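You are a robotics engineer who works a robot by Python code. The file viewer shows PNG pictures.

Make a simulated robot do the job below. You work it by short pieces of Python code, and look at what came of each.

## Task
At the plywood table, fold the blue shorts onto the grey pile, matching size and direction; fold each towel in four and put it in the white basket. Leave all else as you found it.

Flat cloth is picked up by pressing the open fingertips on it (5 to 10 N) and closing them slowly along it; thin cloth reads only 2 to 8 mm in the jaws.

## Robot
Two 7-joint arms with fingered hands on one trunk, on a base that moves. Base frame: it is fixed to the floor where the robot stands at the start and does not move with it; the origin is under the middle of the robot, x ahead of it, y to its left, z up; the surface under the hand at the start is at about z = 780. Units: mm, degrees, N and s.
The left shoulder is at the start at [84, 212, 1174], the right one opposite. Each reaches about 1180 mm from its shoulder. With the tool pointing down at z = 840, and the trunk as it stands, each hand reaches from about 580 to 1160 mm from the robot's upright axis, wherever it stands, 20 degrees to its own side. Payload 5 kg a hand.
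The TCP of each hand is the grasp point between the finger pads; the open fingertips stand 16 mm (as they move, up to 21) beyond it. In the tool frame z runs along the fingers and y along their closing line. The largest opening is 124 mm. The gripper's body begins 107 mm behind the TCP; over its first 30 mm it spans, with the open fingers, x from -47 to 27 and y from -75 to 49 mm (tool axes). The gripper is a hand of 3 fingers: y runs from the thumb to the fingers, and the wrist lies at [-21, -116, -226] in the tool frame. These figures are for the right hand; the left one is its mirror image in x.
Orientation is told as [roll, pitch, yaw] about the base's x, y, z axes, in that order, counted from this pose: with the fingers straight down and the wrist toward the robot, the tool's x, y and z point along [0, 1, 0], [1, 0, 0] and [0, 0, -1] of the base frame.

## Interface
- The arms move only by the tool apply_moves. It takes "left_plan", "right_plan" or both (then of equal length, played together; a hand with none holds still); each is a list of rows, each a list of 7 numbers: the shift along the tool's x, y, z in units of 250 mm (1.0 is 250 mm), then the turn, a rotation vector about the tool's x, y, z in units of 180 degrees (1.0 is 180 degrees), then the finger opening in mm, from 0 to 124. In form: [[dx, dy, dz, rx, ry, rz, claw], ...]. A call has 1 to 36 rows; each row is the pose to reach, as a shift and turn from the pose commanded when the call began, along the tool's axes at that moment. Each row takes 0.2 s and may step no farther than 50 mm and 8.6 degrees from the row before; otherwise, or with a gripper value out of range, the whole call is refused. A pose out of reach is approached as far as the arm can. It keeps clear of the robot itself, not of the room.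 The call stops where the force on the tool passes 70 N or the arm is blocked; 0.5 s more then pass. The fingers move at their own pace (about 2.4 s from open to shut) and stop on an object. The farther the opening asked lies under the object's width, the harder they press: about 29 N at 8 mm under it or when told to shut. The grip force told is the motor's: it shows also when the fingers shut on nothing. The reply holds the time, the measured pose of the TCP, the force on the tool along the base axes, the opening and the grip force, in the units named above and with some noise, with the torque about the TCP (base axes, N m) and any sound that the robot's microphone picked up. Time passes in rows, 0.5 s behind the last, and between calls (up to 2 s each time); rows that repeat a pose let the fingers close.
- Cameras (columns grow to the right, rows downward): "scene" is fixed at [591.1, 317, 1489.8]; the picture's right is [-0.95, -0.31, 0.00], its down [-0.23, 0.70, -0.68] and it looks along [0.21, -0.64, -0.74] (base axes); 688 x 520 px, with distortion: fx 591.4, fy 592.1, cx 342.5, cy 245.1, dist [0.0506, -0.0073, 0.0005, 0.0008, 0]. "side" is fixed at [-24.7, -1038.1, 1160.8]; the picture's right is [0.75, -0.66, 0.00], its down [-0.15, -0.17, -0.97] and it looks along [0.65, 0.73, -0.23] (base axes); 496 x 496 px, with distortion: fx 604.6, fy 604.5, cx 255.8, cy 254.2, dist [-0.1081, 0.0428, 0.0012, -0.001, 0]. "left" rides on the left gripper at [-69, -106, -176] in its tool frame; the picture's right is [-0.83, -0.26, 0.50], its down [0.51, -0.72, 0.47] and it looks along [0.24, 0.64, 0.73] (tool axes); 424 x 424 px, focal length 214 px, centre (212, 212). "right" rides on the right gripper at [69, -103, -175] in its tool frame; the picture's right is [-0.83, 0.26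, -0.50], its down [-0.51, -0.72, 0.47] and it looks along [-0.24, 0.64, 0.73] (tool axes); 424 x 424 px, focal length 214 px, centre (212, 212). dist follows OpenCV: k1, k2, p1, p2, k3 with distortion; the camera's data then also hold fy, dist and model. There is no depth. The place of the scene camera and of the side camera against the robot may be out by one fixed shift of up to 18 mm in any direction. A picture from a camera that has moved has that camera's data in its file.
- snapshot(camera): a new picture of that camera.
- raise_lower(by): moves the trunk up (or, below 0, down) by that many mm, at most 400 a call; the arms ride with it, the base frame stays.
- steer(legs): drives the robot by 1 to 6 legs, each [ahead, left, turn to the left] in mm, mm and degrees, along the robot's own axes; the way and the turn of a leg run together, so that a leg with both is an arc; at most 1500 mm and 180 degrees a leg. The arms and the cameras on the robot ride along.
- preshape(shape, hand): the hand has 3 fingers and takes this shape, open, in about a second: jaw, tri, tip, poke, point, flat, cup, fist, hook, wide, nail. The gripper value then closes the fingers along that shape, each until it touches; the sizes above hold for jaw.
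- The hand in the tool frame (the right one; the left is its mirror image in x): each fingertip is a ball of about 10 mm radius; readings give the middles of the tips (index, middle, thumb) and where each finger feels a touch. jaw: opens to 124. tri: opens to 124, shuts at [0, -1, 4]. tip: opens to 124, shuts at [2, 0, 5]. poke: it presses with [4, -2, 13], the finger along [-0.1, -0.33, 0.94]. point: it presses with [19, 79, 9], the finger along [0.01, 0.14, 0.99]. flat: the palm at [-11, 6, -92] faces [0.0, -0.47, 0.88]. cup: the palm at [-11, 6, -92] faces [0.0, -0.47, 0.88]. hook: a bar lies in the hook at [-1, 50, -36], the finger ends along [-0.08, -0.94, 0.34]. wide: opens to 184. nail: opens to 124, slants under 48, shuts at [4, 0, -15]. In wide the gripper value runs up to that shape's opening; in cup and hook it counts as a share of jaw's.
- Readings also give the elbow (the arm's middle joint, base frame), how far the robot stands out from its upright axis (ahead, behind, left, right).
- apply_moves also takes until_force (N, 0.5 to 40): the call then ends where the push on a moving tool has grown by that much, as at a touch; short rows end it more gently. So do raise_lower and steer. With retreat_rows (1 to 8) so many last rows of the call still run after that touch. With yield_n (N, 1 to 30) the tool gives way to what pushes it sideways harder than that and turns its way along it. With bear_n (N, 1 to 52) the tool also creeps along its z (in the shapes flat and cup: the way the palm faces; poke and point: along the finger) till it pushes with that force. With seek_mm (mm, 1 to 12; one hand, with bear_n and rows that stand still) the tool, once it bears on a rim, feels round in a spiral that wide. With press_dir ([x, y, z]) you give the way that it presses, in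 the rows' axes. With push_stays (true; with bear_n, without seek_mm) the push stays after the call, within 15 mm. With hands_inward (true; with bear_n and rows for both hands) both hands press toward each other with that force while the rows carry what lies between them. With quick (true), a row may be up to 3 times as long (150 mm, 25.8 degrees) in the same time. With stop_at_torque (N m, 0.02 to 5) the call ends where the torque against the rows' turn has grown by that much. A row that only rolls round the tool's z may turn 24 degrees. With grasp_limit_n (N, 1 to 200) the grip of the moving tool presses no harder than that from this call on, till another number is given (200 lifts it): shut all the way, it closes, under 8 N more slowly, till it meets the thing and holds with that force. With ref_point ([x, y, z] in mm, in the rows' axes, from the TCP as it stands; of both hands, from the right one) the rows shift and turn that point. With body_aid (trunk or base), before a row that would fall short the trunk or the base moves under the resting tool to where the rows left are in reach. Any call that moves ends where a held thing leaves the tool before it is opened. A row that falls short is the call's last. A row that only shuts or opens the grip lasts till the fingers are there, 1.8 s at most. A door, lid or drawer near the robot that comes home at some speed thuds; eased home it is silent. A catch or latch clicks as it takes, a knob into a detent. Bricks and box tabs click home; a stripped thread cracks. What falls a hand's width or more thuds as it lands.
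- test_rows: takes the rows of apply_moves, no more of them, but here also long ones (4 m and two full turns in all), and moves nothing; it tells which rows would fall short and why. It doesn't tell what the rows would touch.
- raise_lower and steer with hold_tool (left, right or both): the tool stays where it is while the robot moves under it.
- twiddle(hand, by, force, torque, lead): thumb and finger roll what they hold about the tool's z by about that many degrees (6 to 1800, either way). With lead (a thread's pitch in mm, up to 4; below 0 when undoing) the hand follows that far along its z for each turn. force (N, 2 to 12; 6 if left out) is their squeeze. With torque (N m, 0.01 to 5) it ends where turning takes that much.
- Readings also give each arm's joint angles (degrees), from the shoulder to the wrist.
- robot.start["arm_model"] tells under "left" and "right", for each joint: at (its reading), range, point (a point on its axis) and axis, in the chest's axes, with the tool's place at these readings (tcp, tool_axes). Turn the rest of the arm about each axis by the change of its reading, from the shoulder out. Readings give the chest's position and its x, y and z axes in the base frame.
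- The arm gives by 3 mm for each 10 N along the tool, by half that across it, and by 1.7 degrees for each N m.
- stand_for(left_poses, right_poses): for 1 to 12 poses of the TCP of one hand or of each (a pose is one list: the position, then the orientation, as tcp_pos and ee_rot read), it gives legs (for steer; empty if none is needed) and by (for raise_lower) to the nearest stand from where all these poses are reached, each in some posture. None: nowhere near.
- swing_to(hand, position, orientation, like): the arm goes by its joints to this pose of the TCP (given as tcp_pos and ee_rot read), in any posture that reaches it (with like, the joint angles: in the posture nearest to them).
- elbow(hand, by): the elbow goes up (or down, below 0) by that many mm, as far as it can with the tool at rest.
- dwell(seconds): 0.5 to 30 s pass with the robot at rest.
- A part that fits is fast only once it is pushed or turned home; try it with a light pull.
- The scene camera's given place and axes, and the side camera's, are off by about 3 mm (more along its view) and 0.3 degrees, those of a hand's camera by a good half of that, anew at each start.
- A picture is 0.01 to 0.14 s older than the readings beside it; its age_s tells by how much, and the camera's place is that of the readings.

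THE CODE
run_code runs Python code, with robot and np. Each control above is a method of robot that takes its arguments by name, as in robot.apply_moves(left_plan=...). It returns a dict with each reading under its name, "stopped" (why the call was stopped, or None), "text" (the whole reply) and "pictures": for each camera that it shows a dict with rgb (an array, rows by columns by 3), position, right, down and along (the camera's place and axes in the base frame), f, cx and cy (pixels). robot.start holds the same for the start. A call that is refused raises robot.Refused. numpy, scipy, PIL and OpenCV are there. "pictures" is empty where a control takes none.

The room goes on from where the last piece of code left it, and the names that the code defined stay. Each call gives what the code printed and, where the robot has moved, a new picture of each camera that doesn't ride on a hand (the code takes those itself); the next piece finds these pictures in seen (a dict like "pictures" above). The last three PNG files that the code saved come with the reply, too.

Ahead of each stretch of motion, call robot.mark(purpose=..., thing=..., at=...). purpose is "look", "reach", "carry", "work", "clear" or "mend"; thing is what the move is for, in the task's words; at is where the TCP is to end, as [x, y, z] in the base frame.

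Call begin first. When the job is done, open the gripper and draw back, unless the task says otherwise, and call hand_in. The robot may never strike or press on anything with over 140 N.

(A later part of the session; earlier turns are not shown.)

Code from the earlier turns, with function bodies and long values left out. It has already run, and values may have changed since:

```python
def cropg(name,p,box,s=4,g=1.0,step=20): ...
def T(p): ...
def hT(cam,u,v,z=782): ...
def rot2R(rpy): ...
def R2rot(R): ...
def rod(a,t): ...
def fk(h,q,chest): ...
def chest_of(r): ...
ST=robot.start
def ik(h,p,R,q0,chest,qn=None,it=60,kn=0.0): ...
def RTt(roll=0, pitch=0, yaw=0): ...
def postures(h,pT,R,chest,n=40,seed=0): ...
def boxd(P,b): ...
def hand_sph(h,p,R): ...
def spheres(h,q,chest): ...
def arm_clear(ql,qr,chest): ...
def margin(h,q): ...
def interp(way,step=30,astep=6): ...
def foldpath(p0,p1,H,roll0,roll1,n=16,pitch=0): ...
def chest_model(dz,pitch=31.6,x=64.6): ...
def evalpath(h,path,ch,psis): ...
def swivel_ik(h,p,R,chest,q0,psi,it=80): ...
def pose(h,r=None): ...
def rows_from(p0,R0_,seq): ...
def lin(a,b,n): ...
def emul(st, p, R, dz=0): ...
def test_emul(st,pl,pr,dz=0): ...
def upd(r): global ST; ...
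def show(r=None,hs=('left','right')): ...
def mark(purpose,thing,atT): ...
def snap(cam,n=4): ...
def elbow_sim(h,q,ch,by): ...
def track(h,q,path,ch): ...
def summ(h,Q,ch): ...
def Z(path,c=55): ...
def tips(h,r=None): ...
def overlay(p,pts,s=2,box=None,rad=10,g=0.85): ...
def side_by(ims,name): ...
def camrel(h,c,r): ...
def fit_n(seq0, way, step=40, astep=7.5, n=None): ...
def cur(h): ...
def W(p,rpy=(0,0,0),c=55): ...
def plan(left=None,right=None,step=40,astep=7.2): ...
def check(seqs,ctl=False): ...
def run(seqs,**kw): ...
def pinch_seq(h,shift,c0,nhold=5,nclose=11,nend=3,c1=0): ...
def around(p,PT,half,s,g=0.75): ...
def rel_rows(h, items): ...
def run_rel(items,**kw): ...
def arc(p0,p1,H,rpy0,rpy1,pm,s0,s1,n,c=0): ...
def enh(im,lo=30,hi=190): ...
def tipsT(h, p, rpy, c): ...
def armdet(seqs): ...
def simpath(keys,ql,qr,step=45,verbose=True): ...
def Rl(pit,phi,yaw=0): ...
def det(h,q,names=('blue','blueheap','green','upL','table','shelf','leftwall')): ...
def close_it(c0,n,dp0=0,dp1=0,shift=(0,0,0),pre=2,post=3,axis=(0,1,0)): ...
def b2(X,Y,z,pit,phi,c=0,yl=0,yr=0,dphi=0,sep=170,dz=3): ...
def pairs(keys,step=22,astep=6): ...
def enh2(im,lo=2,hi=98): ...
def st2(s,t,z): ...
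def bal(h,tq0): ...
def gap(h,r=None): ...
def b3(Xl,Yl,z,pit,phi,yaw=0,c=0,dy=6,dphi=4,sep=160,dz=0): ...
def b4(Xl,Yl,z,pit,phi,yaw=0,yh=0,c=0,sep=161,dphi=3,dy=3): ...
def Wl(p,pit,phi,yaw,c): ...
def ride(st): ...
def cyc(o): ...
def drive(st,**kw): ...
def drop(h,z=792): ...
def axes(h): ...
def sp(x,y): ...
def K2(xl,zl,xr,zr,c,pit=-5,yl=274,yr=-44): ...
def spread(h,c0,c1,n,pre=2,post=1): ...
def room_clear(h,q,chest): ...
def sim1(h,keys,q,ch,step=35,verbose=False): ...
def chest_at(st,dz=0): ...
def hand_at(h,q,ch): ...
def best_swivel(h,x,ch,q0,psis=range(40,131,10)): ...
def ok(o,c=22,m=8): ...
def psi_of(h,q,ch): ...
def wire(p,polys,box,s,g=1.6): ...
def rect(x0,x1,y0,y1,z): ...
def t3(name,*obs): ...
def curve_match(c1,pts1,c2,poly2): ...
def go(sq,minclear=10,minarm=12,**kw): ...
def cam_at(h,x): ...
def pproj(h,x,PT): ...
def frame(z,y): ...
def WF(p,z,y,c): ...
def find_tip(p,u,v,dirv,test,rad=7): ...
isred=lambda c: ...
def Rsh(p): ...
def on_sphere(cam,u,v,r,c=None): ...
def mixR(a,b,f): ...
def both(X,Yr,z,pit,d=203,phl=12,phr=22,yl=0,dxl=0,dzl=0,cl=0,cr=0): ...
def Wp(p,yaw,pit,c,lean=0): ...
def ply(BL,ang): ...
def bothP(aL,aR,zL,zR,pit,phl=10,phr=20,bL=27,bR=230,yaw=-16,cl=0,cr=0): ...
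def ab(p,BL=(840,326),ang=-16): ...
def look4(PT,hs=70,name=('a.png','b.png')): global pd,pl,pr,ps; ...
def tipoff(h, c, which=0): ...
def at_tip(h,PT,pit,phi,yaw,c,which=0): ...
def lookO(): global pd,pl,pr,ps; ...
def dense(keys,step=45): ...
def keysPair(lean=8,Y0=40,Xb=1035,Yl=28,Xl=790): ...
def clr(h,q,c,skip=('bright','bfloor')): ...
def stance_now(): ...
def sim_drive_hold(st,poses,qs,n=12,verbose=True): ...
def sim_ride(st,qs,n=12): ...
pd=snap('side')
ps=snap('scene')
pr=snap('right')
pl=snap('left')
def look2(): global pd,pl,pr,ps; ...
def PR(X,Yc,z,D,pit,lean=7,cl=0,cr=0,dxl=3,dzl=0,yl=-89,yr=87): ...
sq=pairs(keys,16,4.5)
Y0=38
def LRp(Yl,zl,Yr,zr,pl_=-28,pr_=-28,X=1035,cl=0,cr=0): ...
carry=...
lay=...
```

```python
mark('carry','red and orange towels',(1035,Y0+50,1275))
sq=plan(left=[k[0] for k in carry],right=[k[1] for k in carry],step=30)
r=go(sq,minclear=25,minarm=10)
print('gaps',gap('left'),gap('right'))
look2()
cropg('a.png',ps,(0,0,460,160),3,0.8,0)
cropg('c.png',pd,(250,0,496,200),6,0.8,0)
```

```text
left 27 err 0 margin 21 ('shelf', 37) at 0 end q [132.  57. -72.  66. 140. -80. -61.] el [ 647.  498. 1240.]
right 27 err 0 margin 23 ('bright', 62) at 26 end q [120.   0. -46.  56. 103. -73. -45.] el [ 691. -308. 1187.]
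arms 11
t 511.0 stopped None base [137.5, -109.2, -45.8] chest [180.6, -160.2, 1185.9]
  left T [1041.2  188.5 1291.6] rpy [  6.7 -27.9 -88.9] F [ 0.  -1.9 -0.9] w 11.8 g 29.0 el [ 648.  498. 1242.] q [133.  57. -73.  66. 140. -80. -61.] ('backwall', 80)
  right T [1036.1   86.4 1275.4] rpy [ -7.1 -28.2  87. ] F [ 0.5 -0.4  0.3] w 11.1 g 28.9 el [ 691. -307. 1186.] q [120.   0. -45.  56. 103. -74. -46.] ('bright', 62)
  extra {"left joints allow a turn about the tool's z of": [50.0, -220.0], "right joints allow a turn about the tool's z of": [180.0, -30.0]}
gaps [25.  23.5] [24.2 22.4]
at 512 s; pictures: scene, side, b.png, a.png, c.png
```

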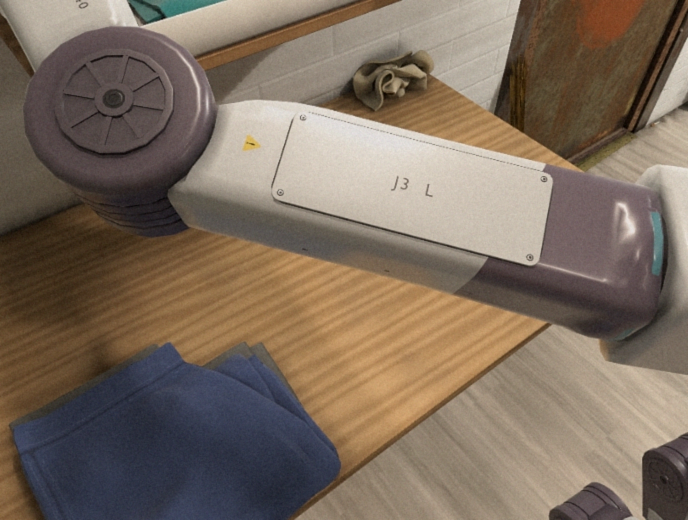

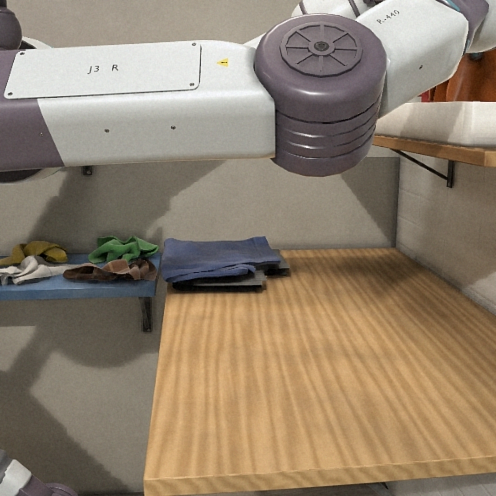

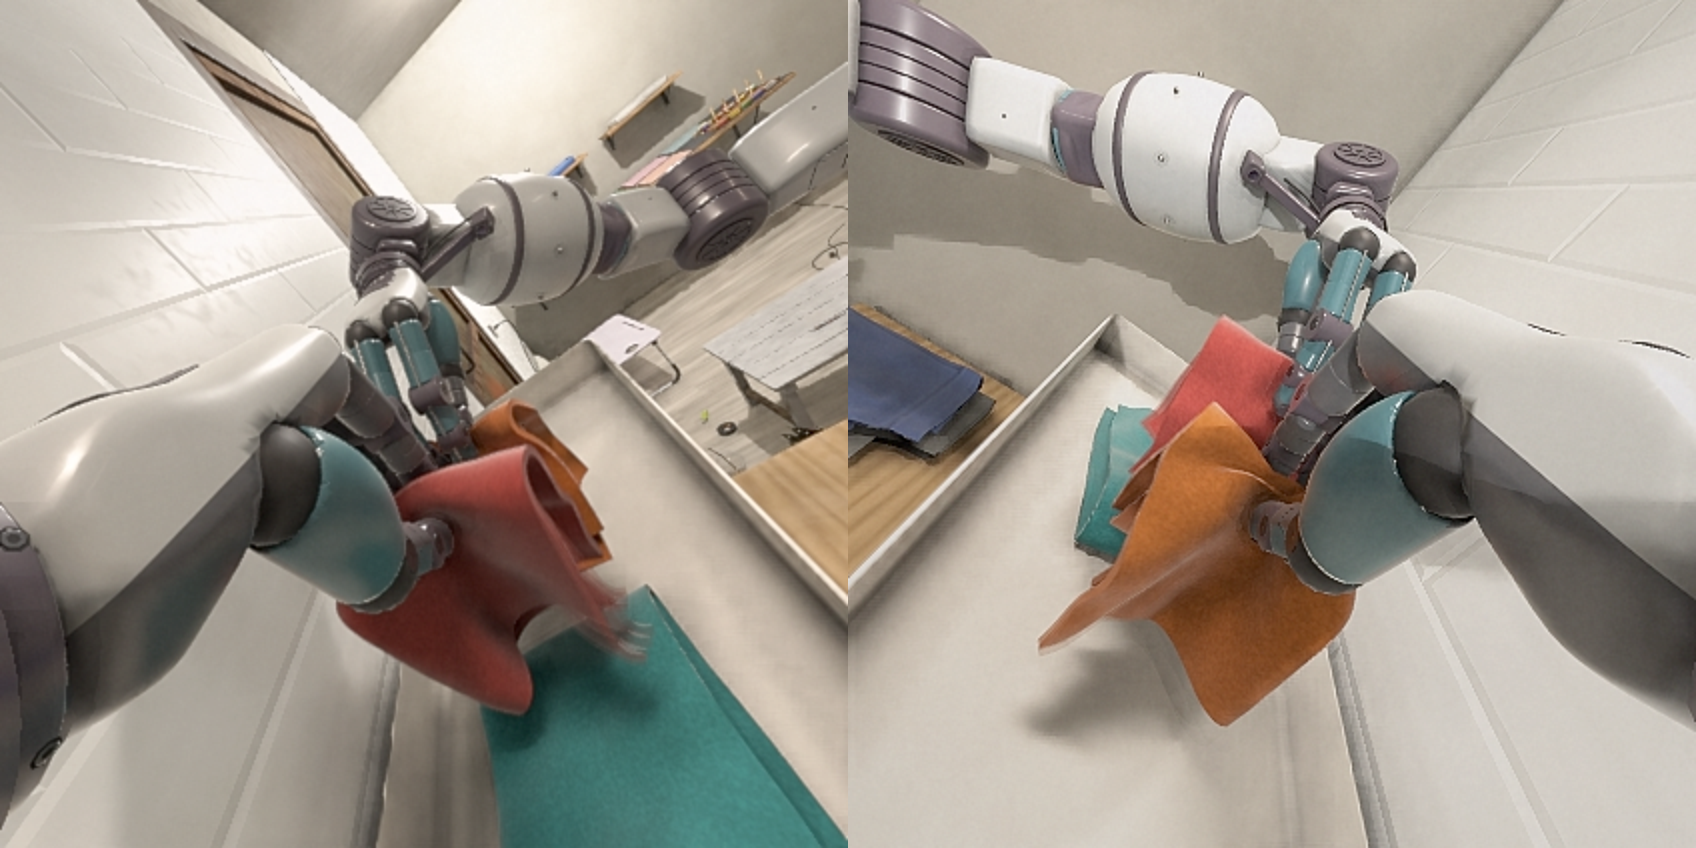

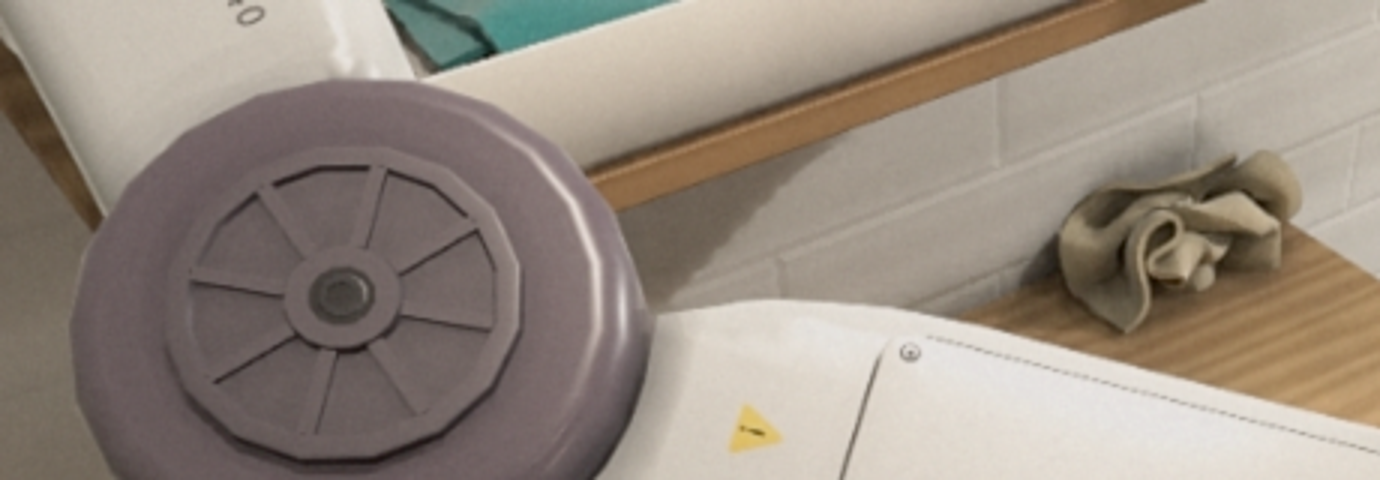

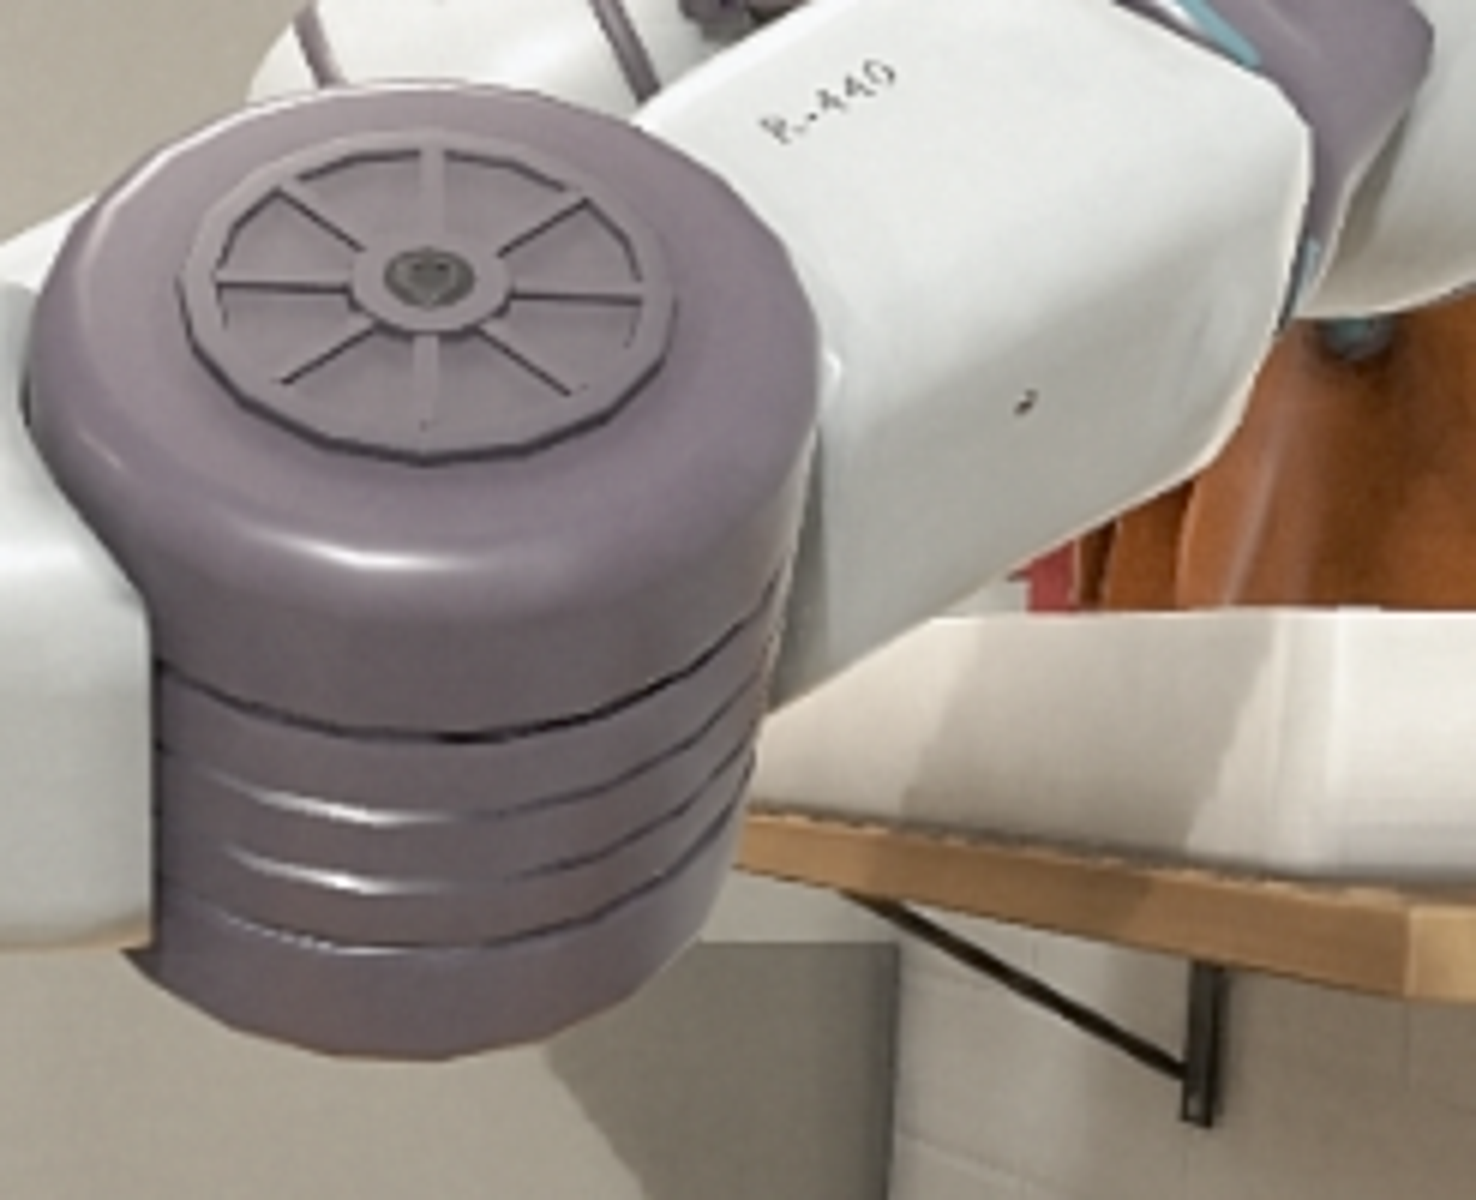

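```python
print('rim front-right (left cam)',hT(pl,295,168.5,1186),'floor corner',hT(pl,300,180,1135))
print('teal corner (left cam)',hT(pl,323,293,1150),hT(pl,242,352,1150),'(right cam)',hT(pr,(1075-848)/2,545/2,1150))
print('rim front-left (right cam)',hT(pr,(1114-848)/2,315/2,1186))
print('front rim left cam',hT(pl,424,303,1186),'right cam',hT(pr,0,292,1186))
print('back rim left cam',hT(pl,190,380,1186),'right cam',hT(pr,(1358-848)/2,760/2,1186))
```

```text
rim front-right (left cam) [ 903.2 -144.9 1186. ] floor corner [ 906.  -185.2 1135. ]
teal corner (left cam) [ 979.2  158.  1150. ] [1107.3  188.8 1150. ] (right cam) [ 982.5  136.2 1150. ]
rim front-left (right cam) [ 911.1  430.1 1186. ]
front rim left cam [ 907.8  233.  1186. ] right cam [ 908.5   41.8 1186. ]
back rim left cam [1161.9  222.1 1186. ] right cam [1173.4   45.9 1186. ]
at 512 s; pictures: none, as the robot has not moved
```

```python
Y0=33
mark('carry','orange towel',(1035,Y0-86,1179))
lay=[LRp(Y0+140,1274,Y0+38,1242),LRp(Y0+122,1268,Y0+20,1231),LRp(Y0+87,1262,Y0-15,1222),LRp(Y0+47,1254,Y0-55,1204,-28,-23),LRp(Y0+16,1247,Y0-86,1179,-28,-16)]
sq=plan(left=[k[0] for k in lay],right=[k[1] for k in lay],step=13)
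r=go(sq,minclear=8,minarm=6)
print('gaps',gap('left'),gap('right'))
look2()
cropg('a.png',pl,(150,130,400,380),5,0.7,20); cropg('c.png',pr,(30,130,280,380),5,0.7,20)
```

```text
left 17 err 0 margin 24 ('bfront', 53) at 16 end q [129.  52. -75.  76. 137. -65. -56.] el [ 676.  466. 1229.]
right 17 err 0 margin 24 ('bright', 15) at 16 end q [116.  11. -49.  62. 101. -82. -50.] el [ 670. -393. 1150.]
arms 18
t 516.1 stopped None base [137.4, -109.2, -45.8] chest [180.6, -160.2, 1186.1]
  left T [1041.2   49.1 1247.1] rpy [  7.2 -28.  -89.1] F [-0.5 -1.2 -0.6] w 11.8 g 29.1 el [ 677.  465. 1226.] q [129.  52. -74.  76. 136. -66. -55.] ('bfront', 52)
  right T [1034.5  -53.2 1179.2] rpy [ -6.8 -16.   86.7] F [ 0.5 -0.4  0.2] w 10.7 g 28.8 el [ 670. -392. 1148.] q [115.  11. -48.  62. 101. -82. -49.] ('bright', 15)
  extra {"left joints allow a turn about the tool's z of": [110.0, -240.0], "right joints allow a turn about the tool's z of": [210.0, -50.0]}
gaps [25.  23.5] [24.2 23.3]
at 517 s; pictures: scene, side, b.png, a.png, c.png
```

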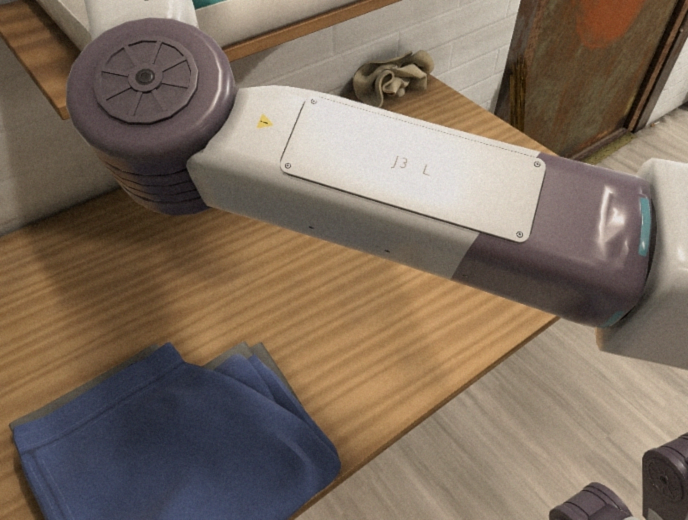

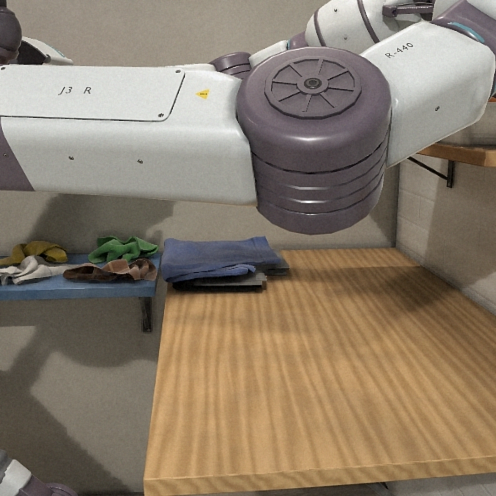

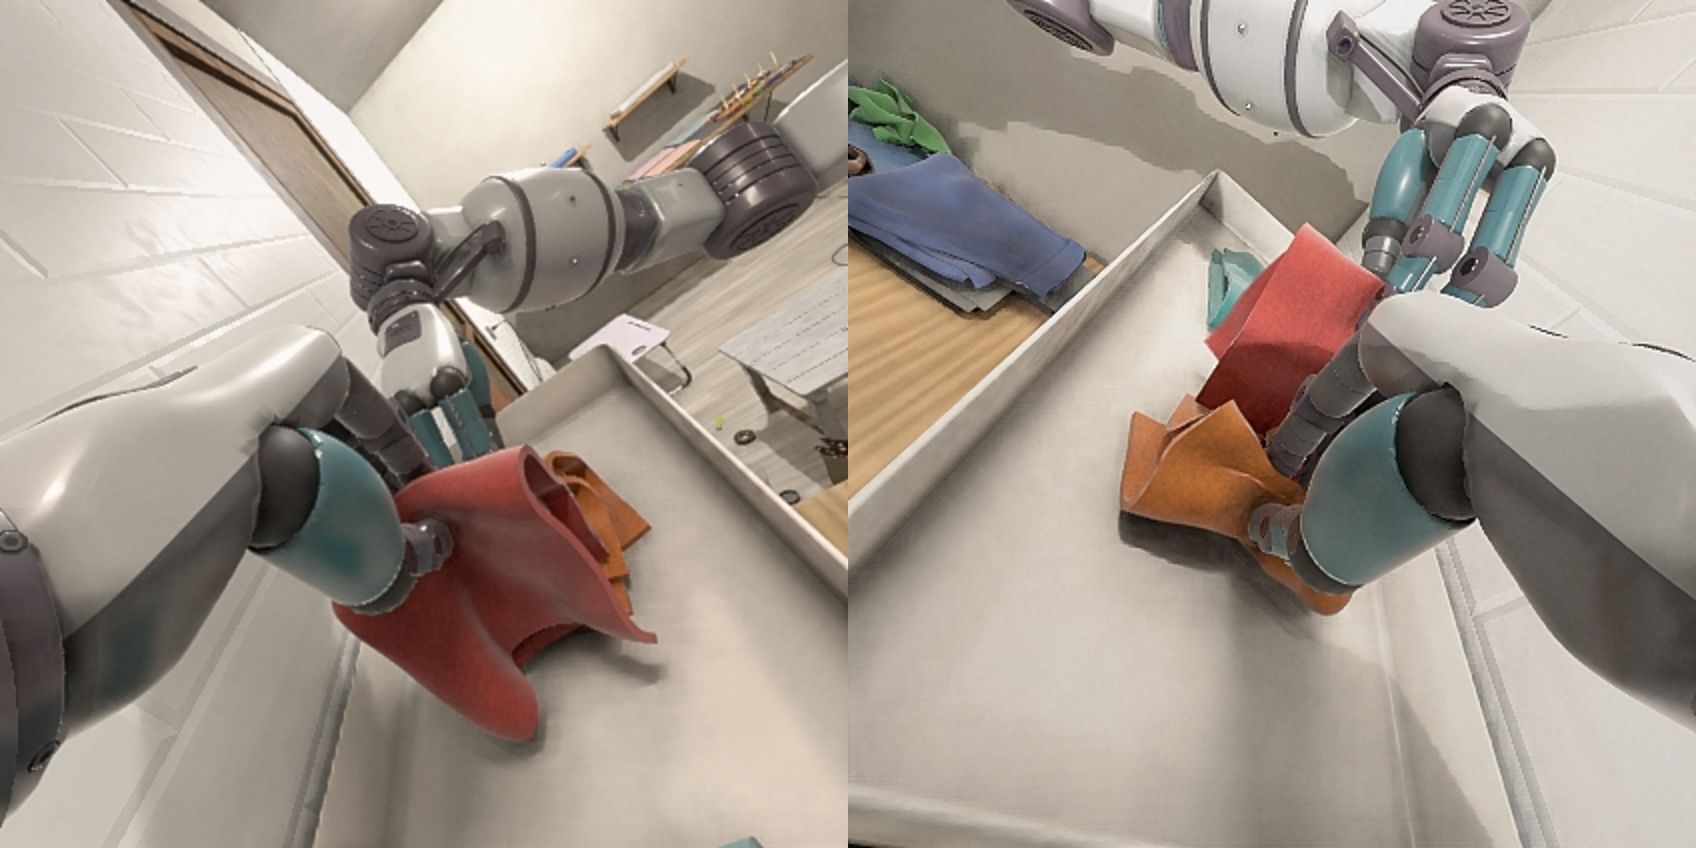

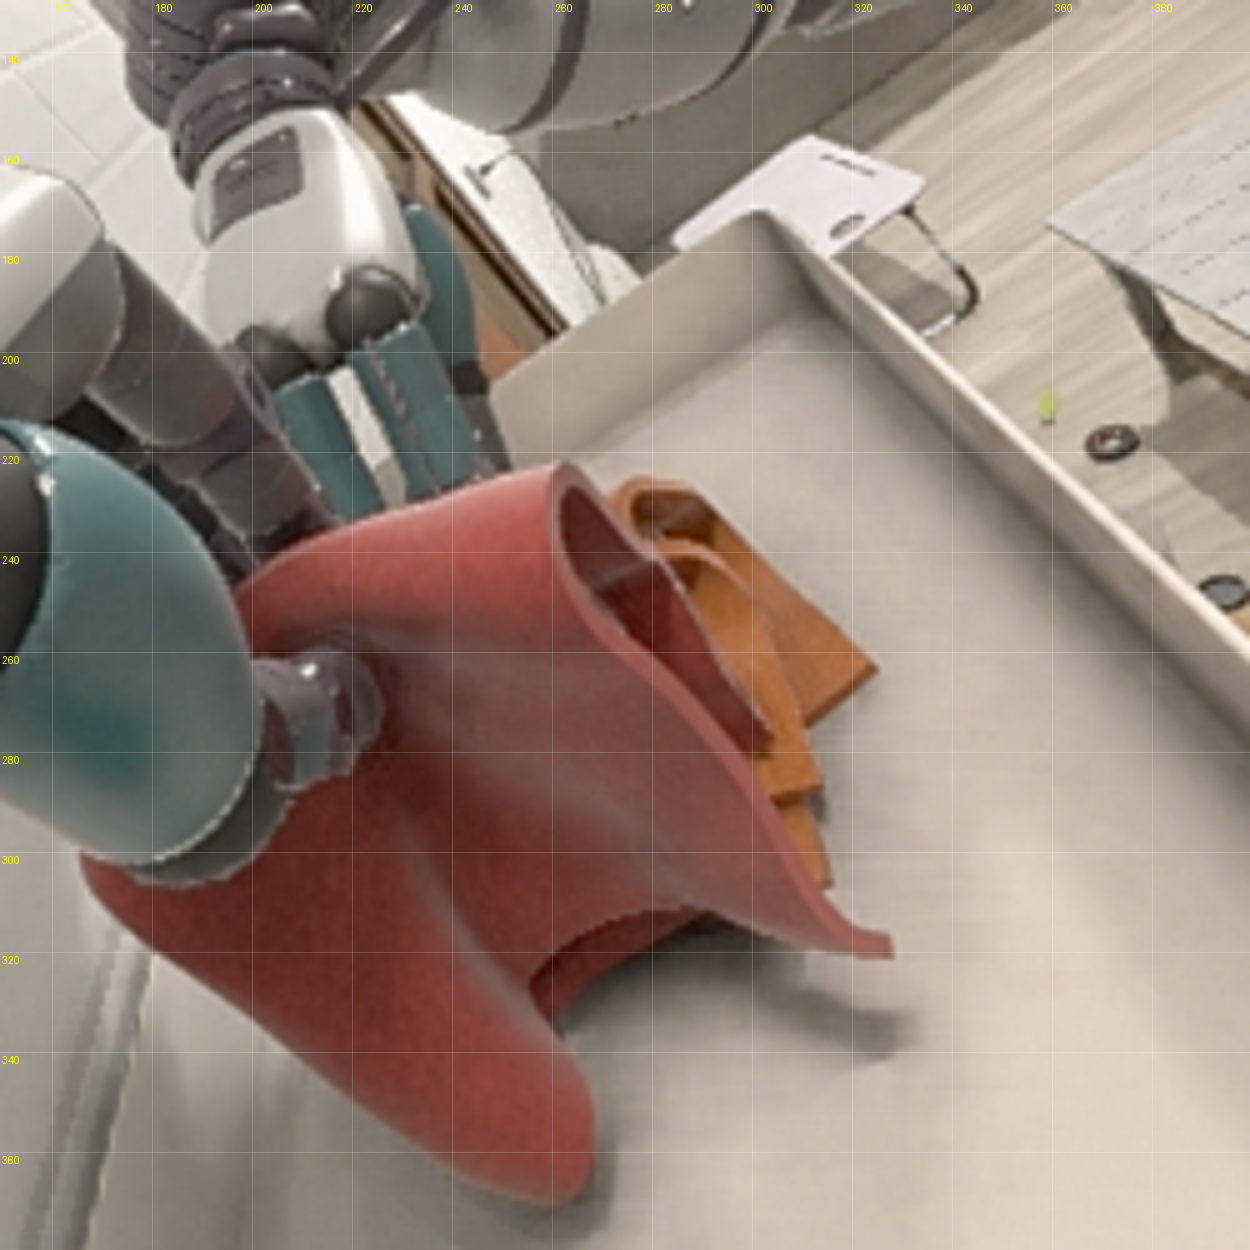

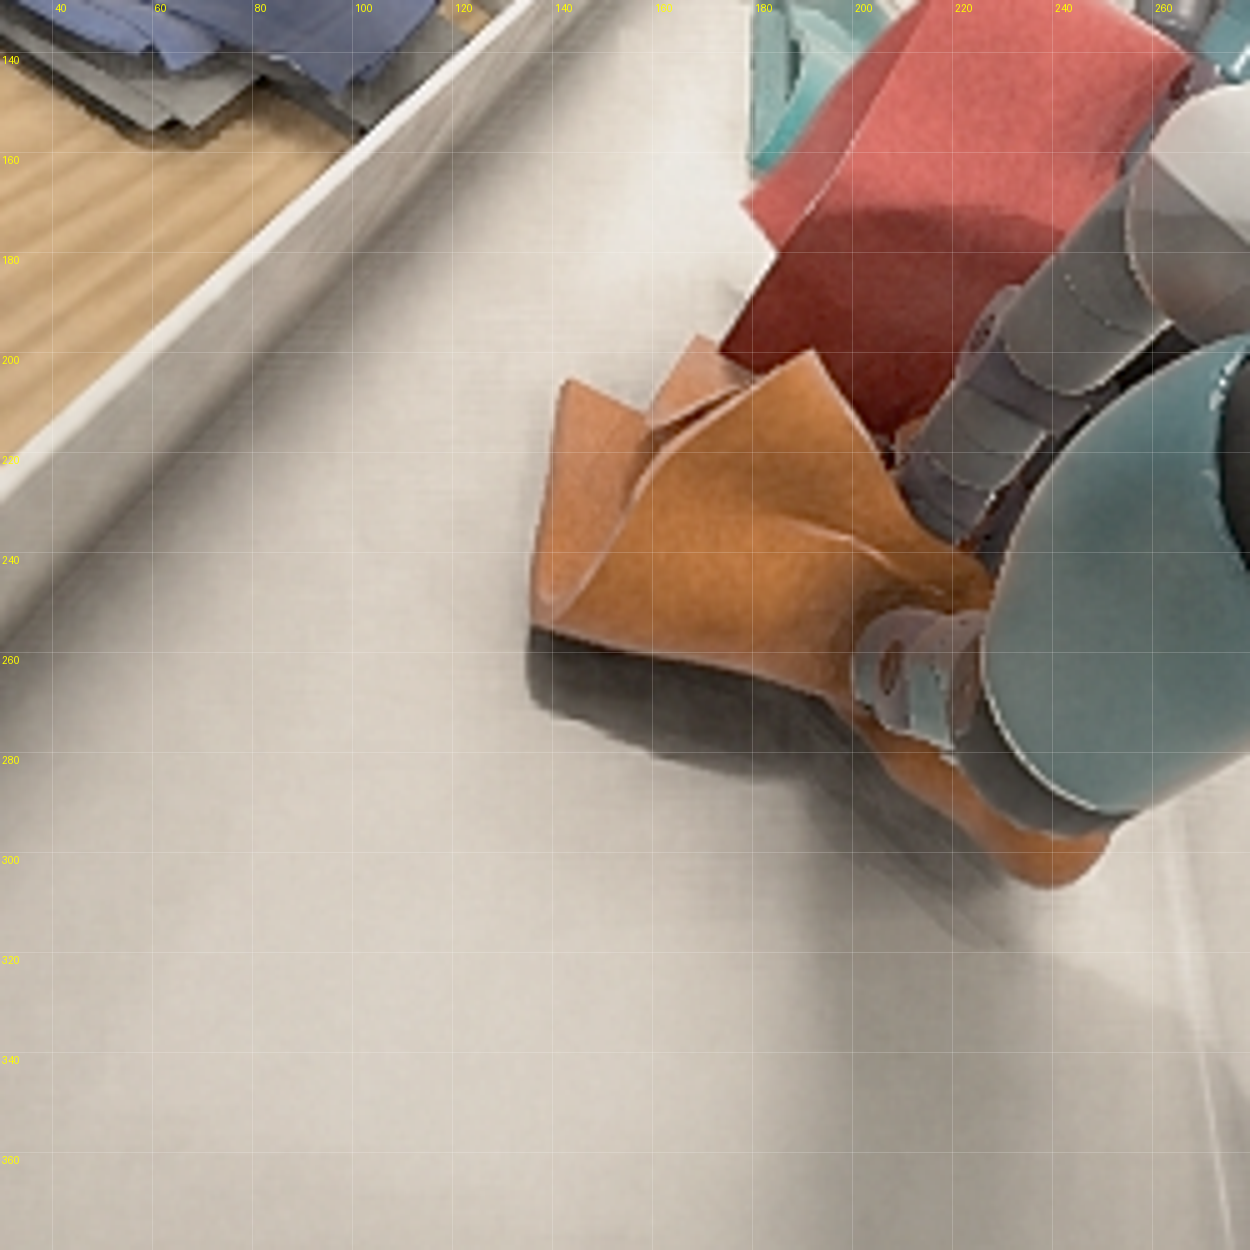

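```python
t3('o outer front',(pr,143,205.5),(pl,324.5,263))
t3('o inner front top',(pr,159,215),(pl,313.5,287))
t3('o inner front bottom',(pr,169,197),(pl,315.5,306))
t3('red inner front',(pr,173.5,200),(pl,303,278))
t3('red outer front',(pr,178,170),(pl,328,319))
t3('o ridge front',(pr,191,200),(pl,277,238))
t3('o bulge',(pr,137,253),(pl,281,226))
print(hT(pr,143,205.5,1139),hT(pl,324.5,263,1139))
```

```text
o outer front [ 958.    7. 1136.] [[np.float64(-1.1), np.float64(-0.6)], [np.float64(-1.2), np.float64(0.5)]]
o inner front top [ 984.   21. 1125.] [[np.float64(-0.5), np.float64(-0.2)], [np.float64(-0.5), np.float64(0.1)]]
o inner front bottom [ 987.   54. 1134.] [[np.float64(0.6), np.float64(0.2)], [np.float64(0.9), np.float64(-0.2)]]
red inner front [ 986.   28. 1152.] [[np.float64(-1.2), np.float64(-0.5)], [np.float64(-1.4), np.float64(0.3)]]
red outer front [ 977.   89. 1158.] [[np.float64(-0.3), np.float64(-0.1)], [np.float64(-0.4), np.float64(0.1)]]
o ridge front [ 989.  -11. 1191.] [[np.float64(-3.2), np.float64(-1.1)], [np.float64(-2.7), np.float64(0.6)]]
o bulge [ 976.  -74. 1160.] [[np.float64(7.0), np.float64(2.4)], [np.float64(3.8), np.float64(-1.4)]]
[ 959.4    4.1 1139. ] [ 956.6    9.9 1139. ]
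at 517 s; pictures: none, as the robot has not moved
```

```python
mark('carry','orange towel',(1033,-72,1170))
lay=[LRp(30,1244,-72,1170,-28,-8),LRp(30,1244,-70,1170,-28,-8,cr=20),LRp(30,1244,-72,1174,-28,-8,cr=42),LRp(30,1244,-74,1177,-28,-8,cr=42)]
sq=pairs(lay,7,3)
r=go(sq,minclear=8,minarm=6)
print('gaps',gap('left'),gap('right'),T(tips('right')))
look2()
cropg('a.png',pl,(150,130,400,380),5,0.7,20); cropg('c.png',pr,(30,130,280,380),5,0.7,20)
```

```text
left 8 err 0 margin 28 ('bfront', 50) at 2 end q [129.  51. -74.  76. 136. -64. -54.] el [ 682.  458. 1227.]
right 8 err 0 margin 28 ('bright', 15) at 0 end q [119.  11. -52.  60.  98. -87. -50.] el [ 672. -391. 1173.]
arms 22
t 519.0 stopped None base [137.4, -109.2, -45.8] chest [180.3, -159.8, 1188.6]
  left T [1041.2   30.4 1244. ] rpy [  7.2 -28.1 -89.1] F [-0.1 -1.2 -0.6] w 11.8 g 28.6 el [ 681.  458. 1228.] q [128.  51. -75.  77. 136. -64. -55.] ('bfront', 51)
  right T [1034.8  -73.5 1177. ] rpy [-7.  -7.9 87.2] F [ 0.4 -0.6  0.2] w 40.7 g 0.0 el [ 672. -389. 1174.] q [118.  11. -51.  60.  98. -87. -50.] ('bright', 21)
  extra {"left joints allow a turn about the tool's z of": [110.0, -240.0], "right joints allow a turn about the tool's z of": [210.0, -50.0]}
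gaps [25.  23.5] [63.5 62.6] [[1028.1  -41.7 1176.1]
 [1052.5  -44.  1177.8]
 [1033.3 -105.1 1168.9]]
at 519 s; pictures: scene, side, b.png, a.png, c.png
```

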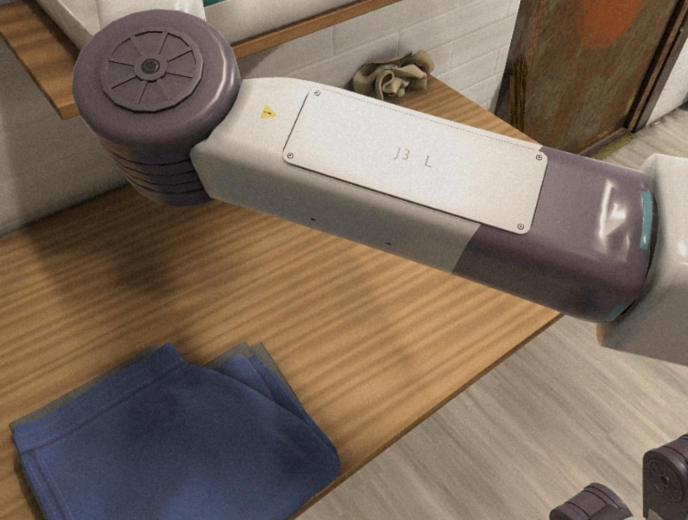

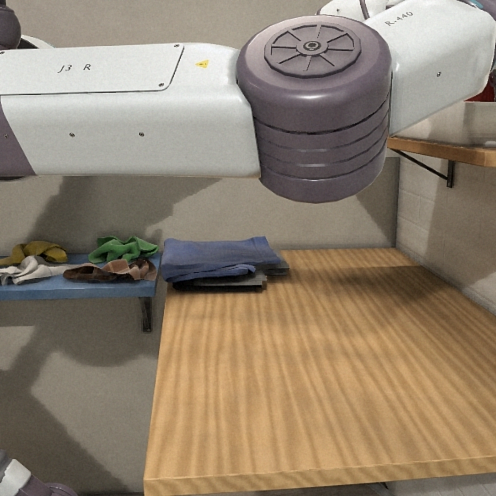

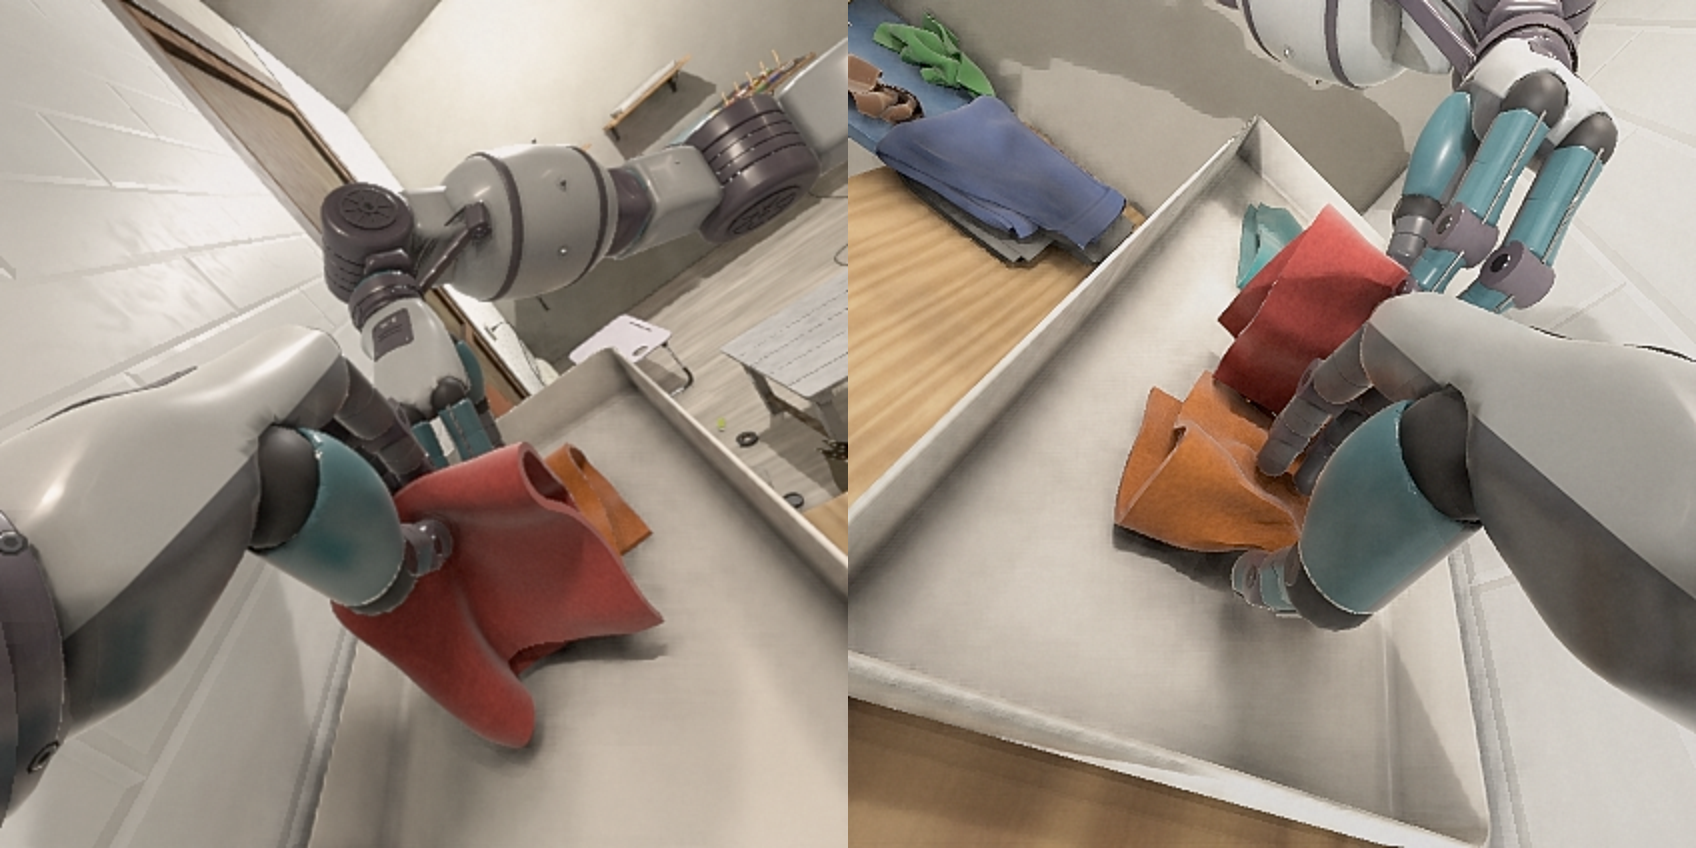

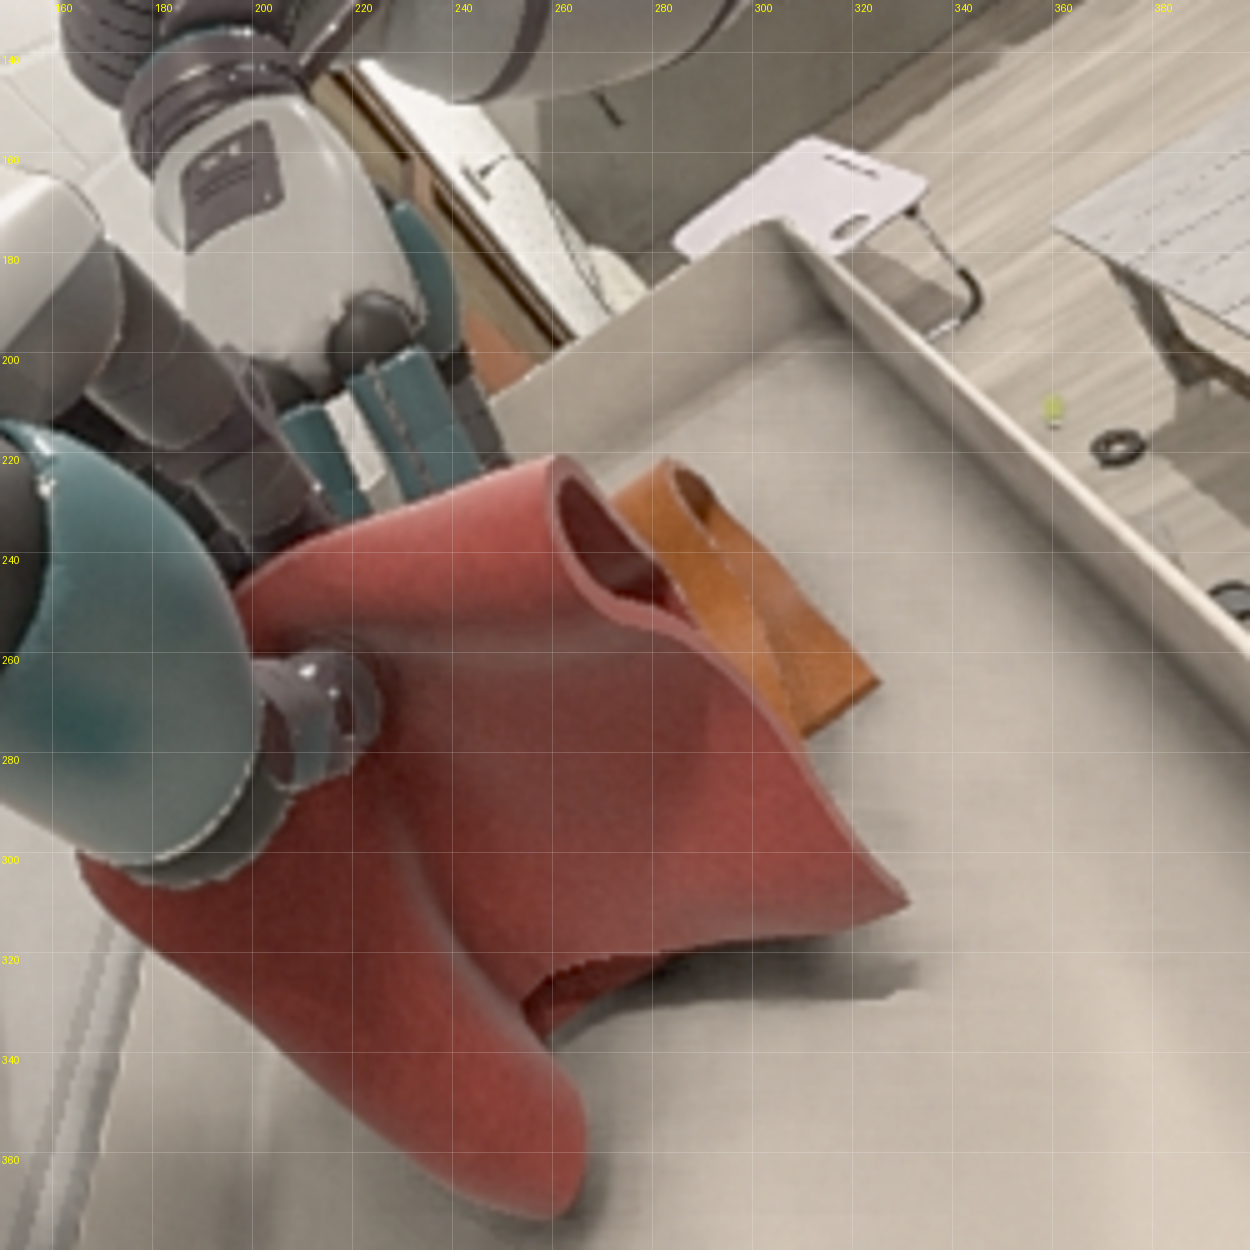

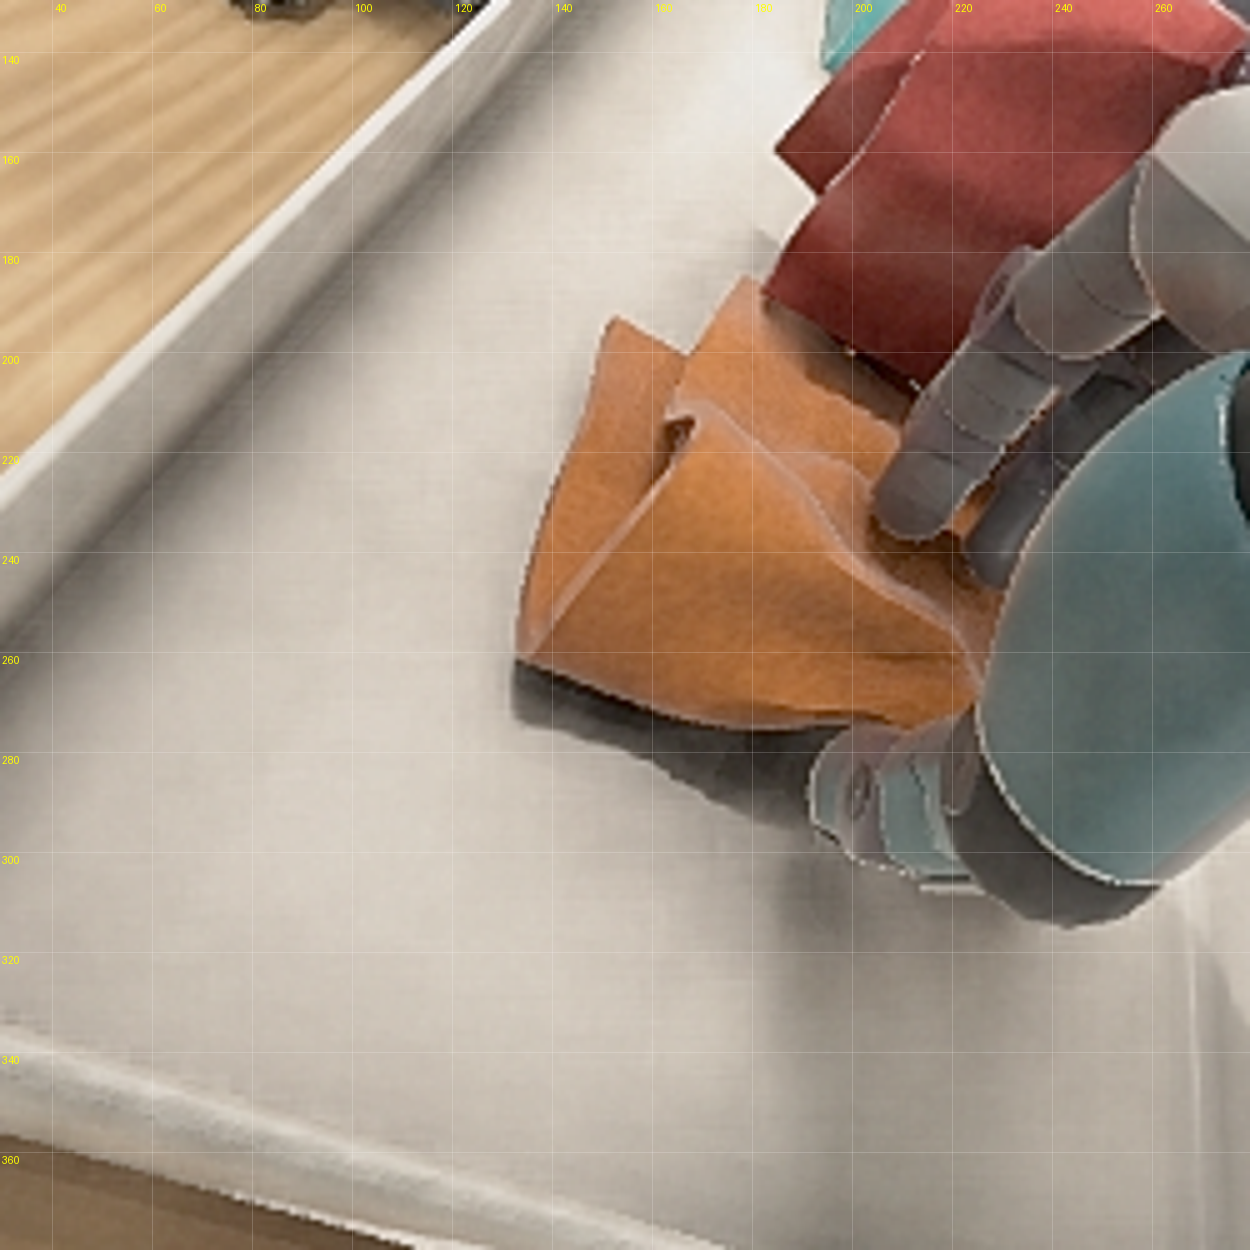

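```python
mark('clear','orange towel',(1020,-185,1295))
lay=[LRp(30,1245,-85,1179,-28,-8,cr=42),LRp(28,1247,-88,1207,-28,-8,cr=42),LRp(14,1249,-118,1245,-29,-10,cr=42),(Wl((1039,-8,1249),-30,7,-89,0),Wl((1020,-185,1295),-12,-7,87,42))]
sq=pairs(lay,16,4)
r=go(sq,minclear=8,minarm=6)
print('gaps',gap('left'))
look2()
cropg('a.png',pl,(150,130,400,380),5,0.7,20); cropg('c.png',pr,(90,110,290,310),6,0.7,20)
for by in (0,30,50):
    q=elbow_sim('left',ST['left_joint angles'],chest_of(ST),by) if by else ST['left_joint angles']
    sim1('left',[cur('left'),Wl((1039,50,1220),-30,7,-89,0),Wl((1039,120,1172),-22,7,-89,0),Wl((1039,165,1190),-15,7,-89,40)],q,chest_of(ST))
```

```text
left 13 err 0 margin 28 ('bfront', 48) at 12 end q [128.  49. -74.  78. 136. -60. -53.] el [ 691.  444. 1228.]
right 13 err 0 margin 19 ('bright', 24) at 0 end q [126.  16. -46.  53. 104. -96. -53.] el [ 653. -428. 1237.]
arms 26
t 522.2 stopped None base [137.5, -109.2, -45.8] chest [180.6, -159.7, 1187.2]
  left T [1038.8   -7.3 1249.8] rpy [  7.1 -30.2 -89. ] F [-0.1 -1.3 -0.8] w 11.8 g 29.0 el [ 691.  445. 1227.] q [128.  49. -74.  78. 136. -60. -53.] ('bfront', 49)
  right T [1019.4 -185.6 1294.8] rpy [ -7.1 -11.9  86.9] F [ 0.1 -0.4  0.1] w 41.1 g 0.2 el [ 651. -431. 1238.] q [126.  16. -47.  53. 105. -96. -53.] ('backwall', 108)
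  extra {"left joints allow a turn about the tool's z of": [110.0, -230.0], "right joints allow a turn about the tool's z of": [200.0, -30.0]}
gaps [25.  23.5]
  left 0 margin 26 ('bfront', 22) at 4 end q [130.  57. -78.  74. 130. -77. -60.] el [ 647.  500. 1228.] [0, 2, 4, 6]
  left 0 margin 19 ('bfront', 35) at 4 end q [138.  58. -90.  74. 136. -73. -63.] el [ 639.  504. 1256.] [0, 2, 4, 6]
  left 0 margin 14 ('bfront', 43) at 4 end q [142.  58. -97.  74. 140. -72. -65.] el [ 634.  504. 1274.] [0, 2, 4, 6]
at 522 s; pictures: scene, side, b.png, a.png, c.png
```

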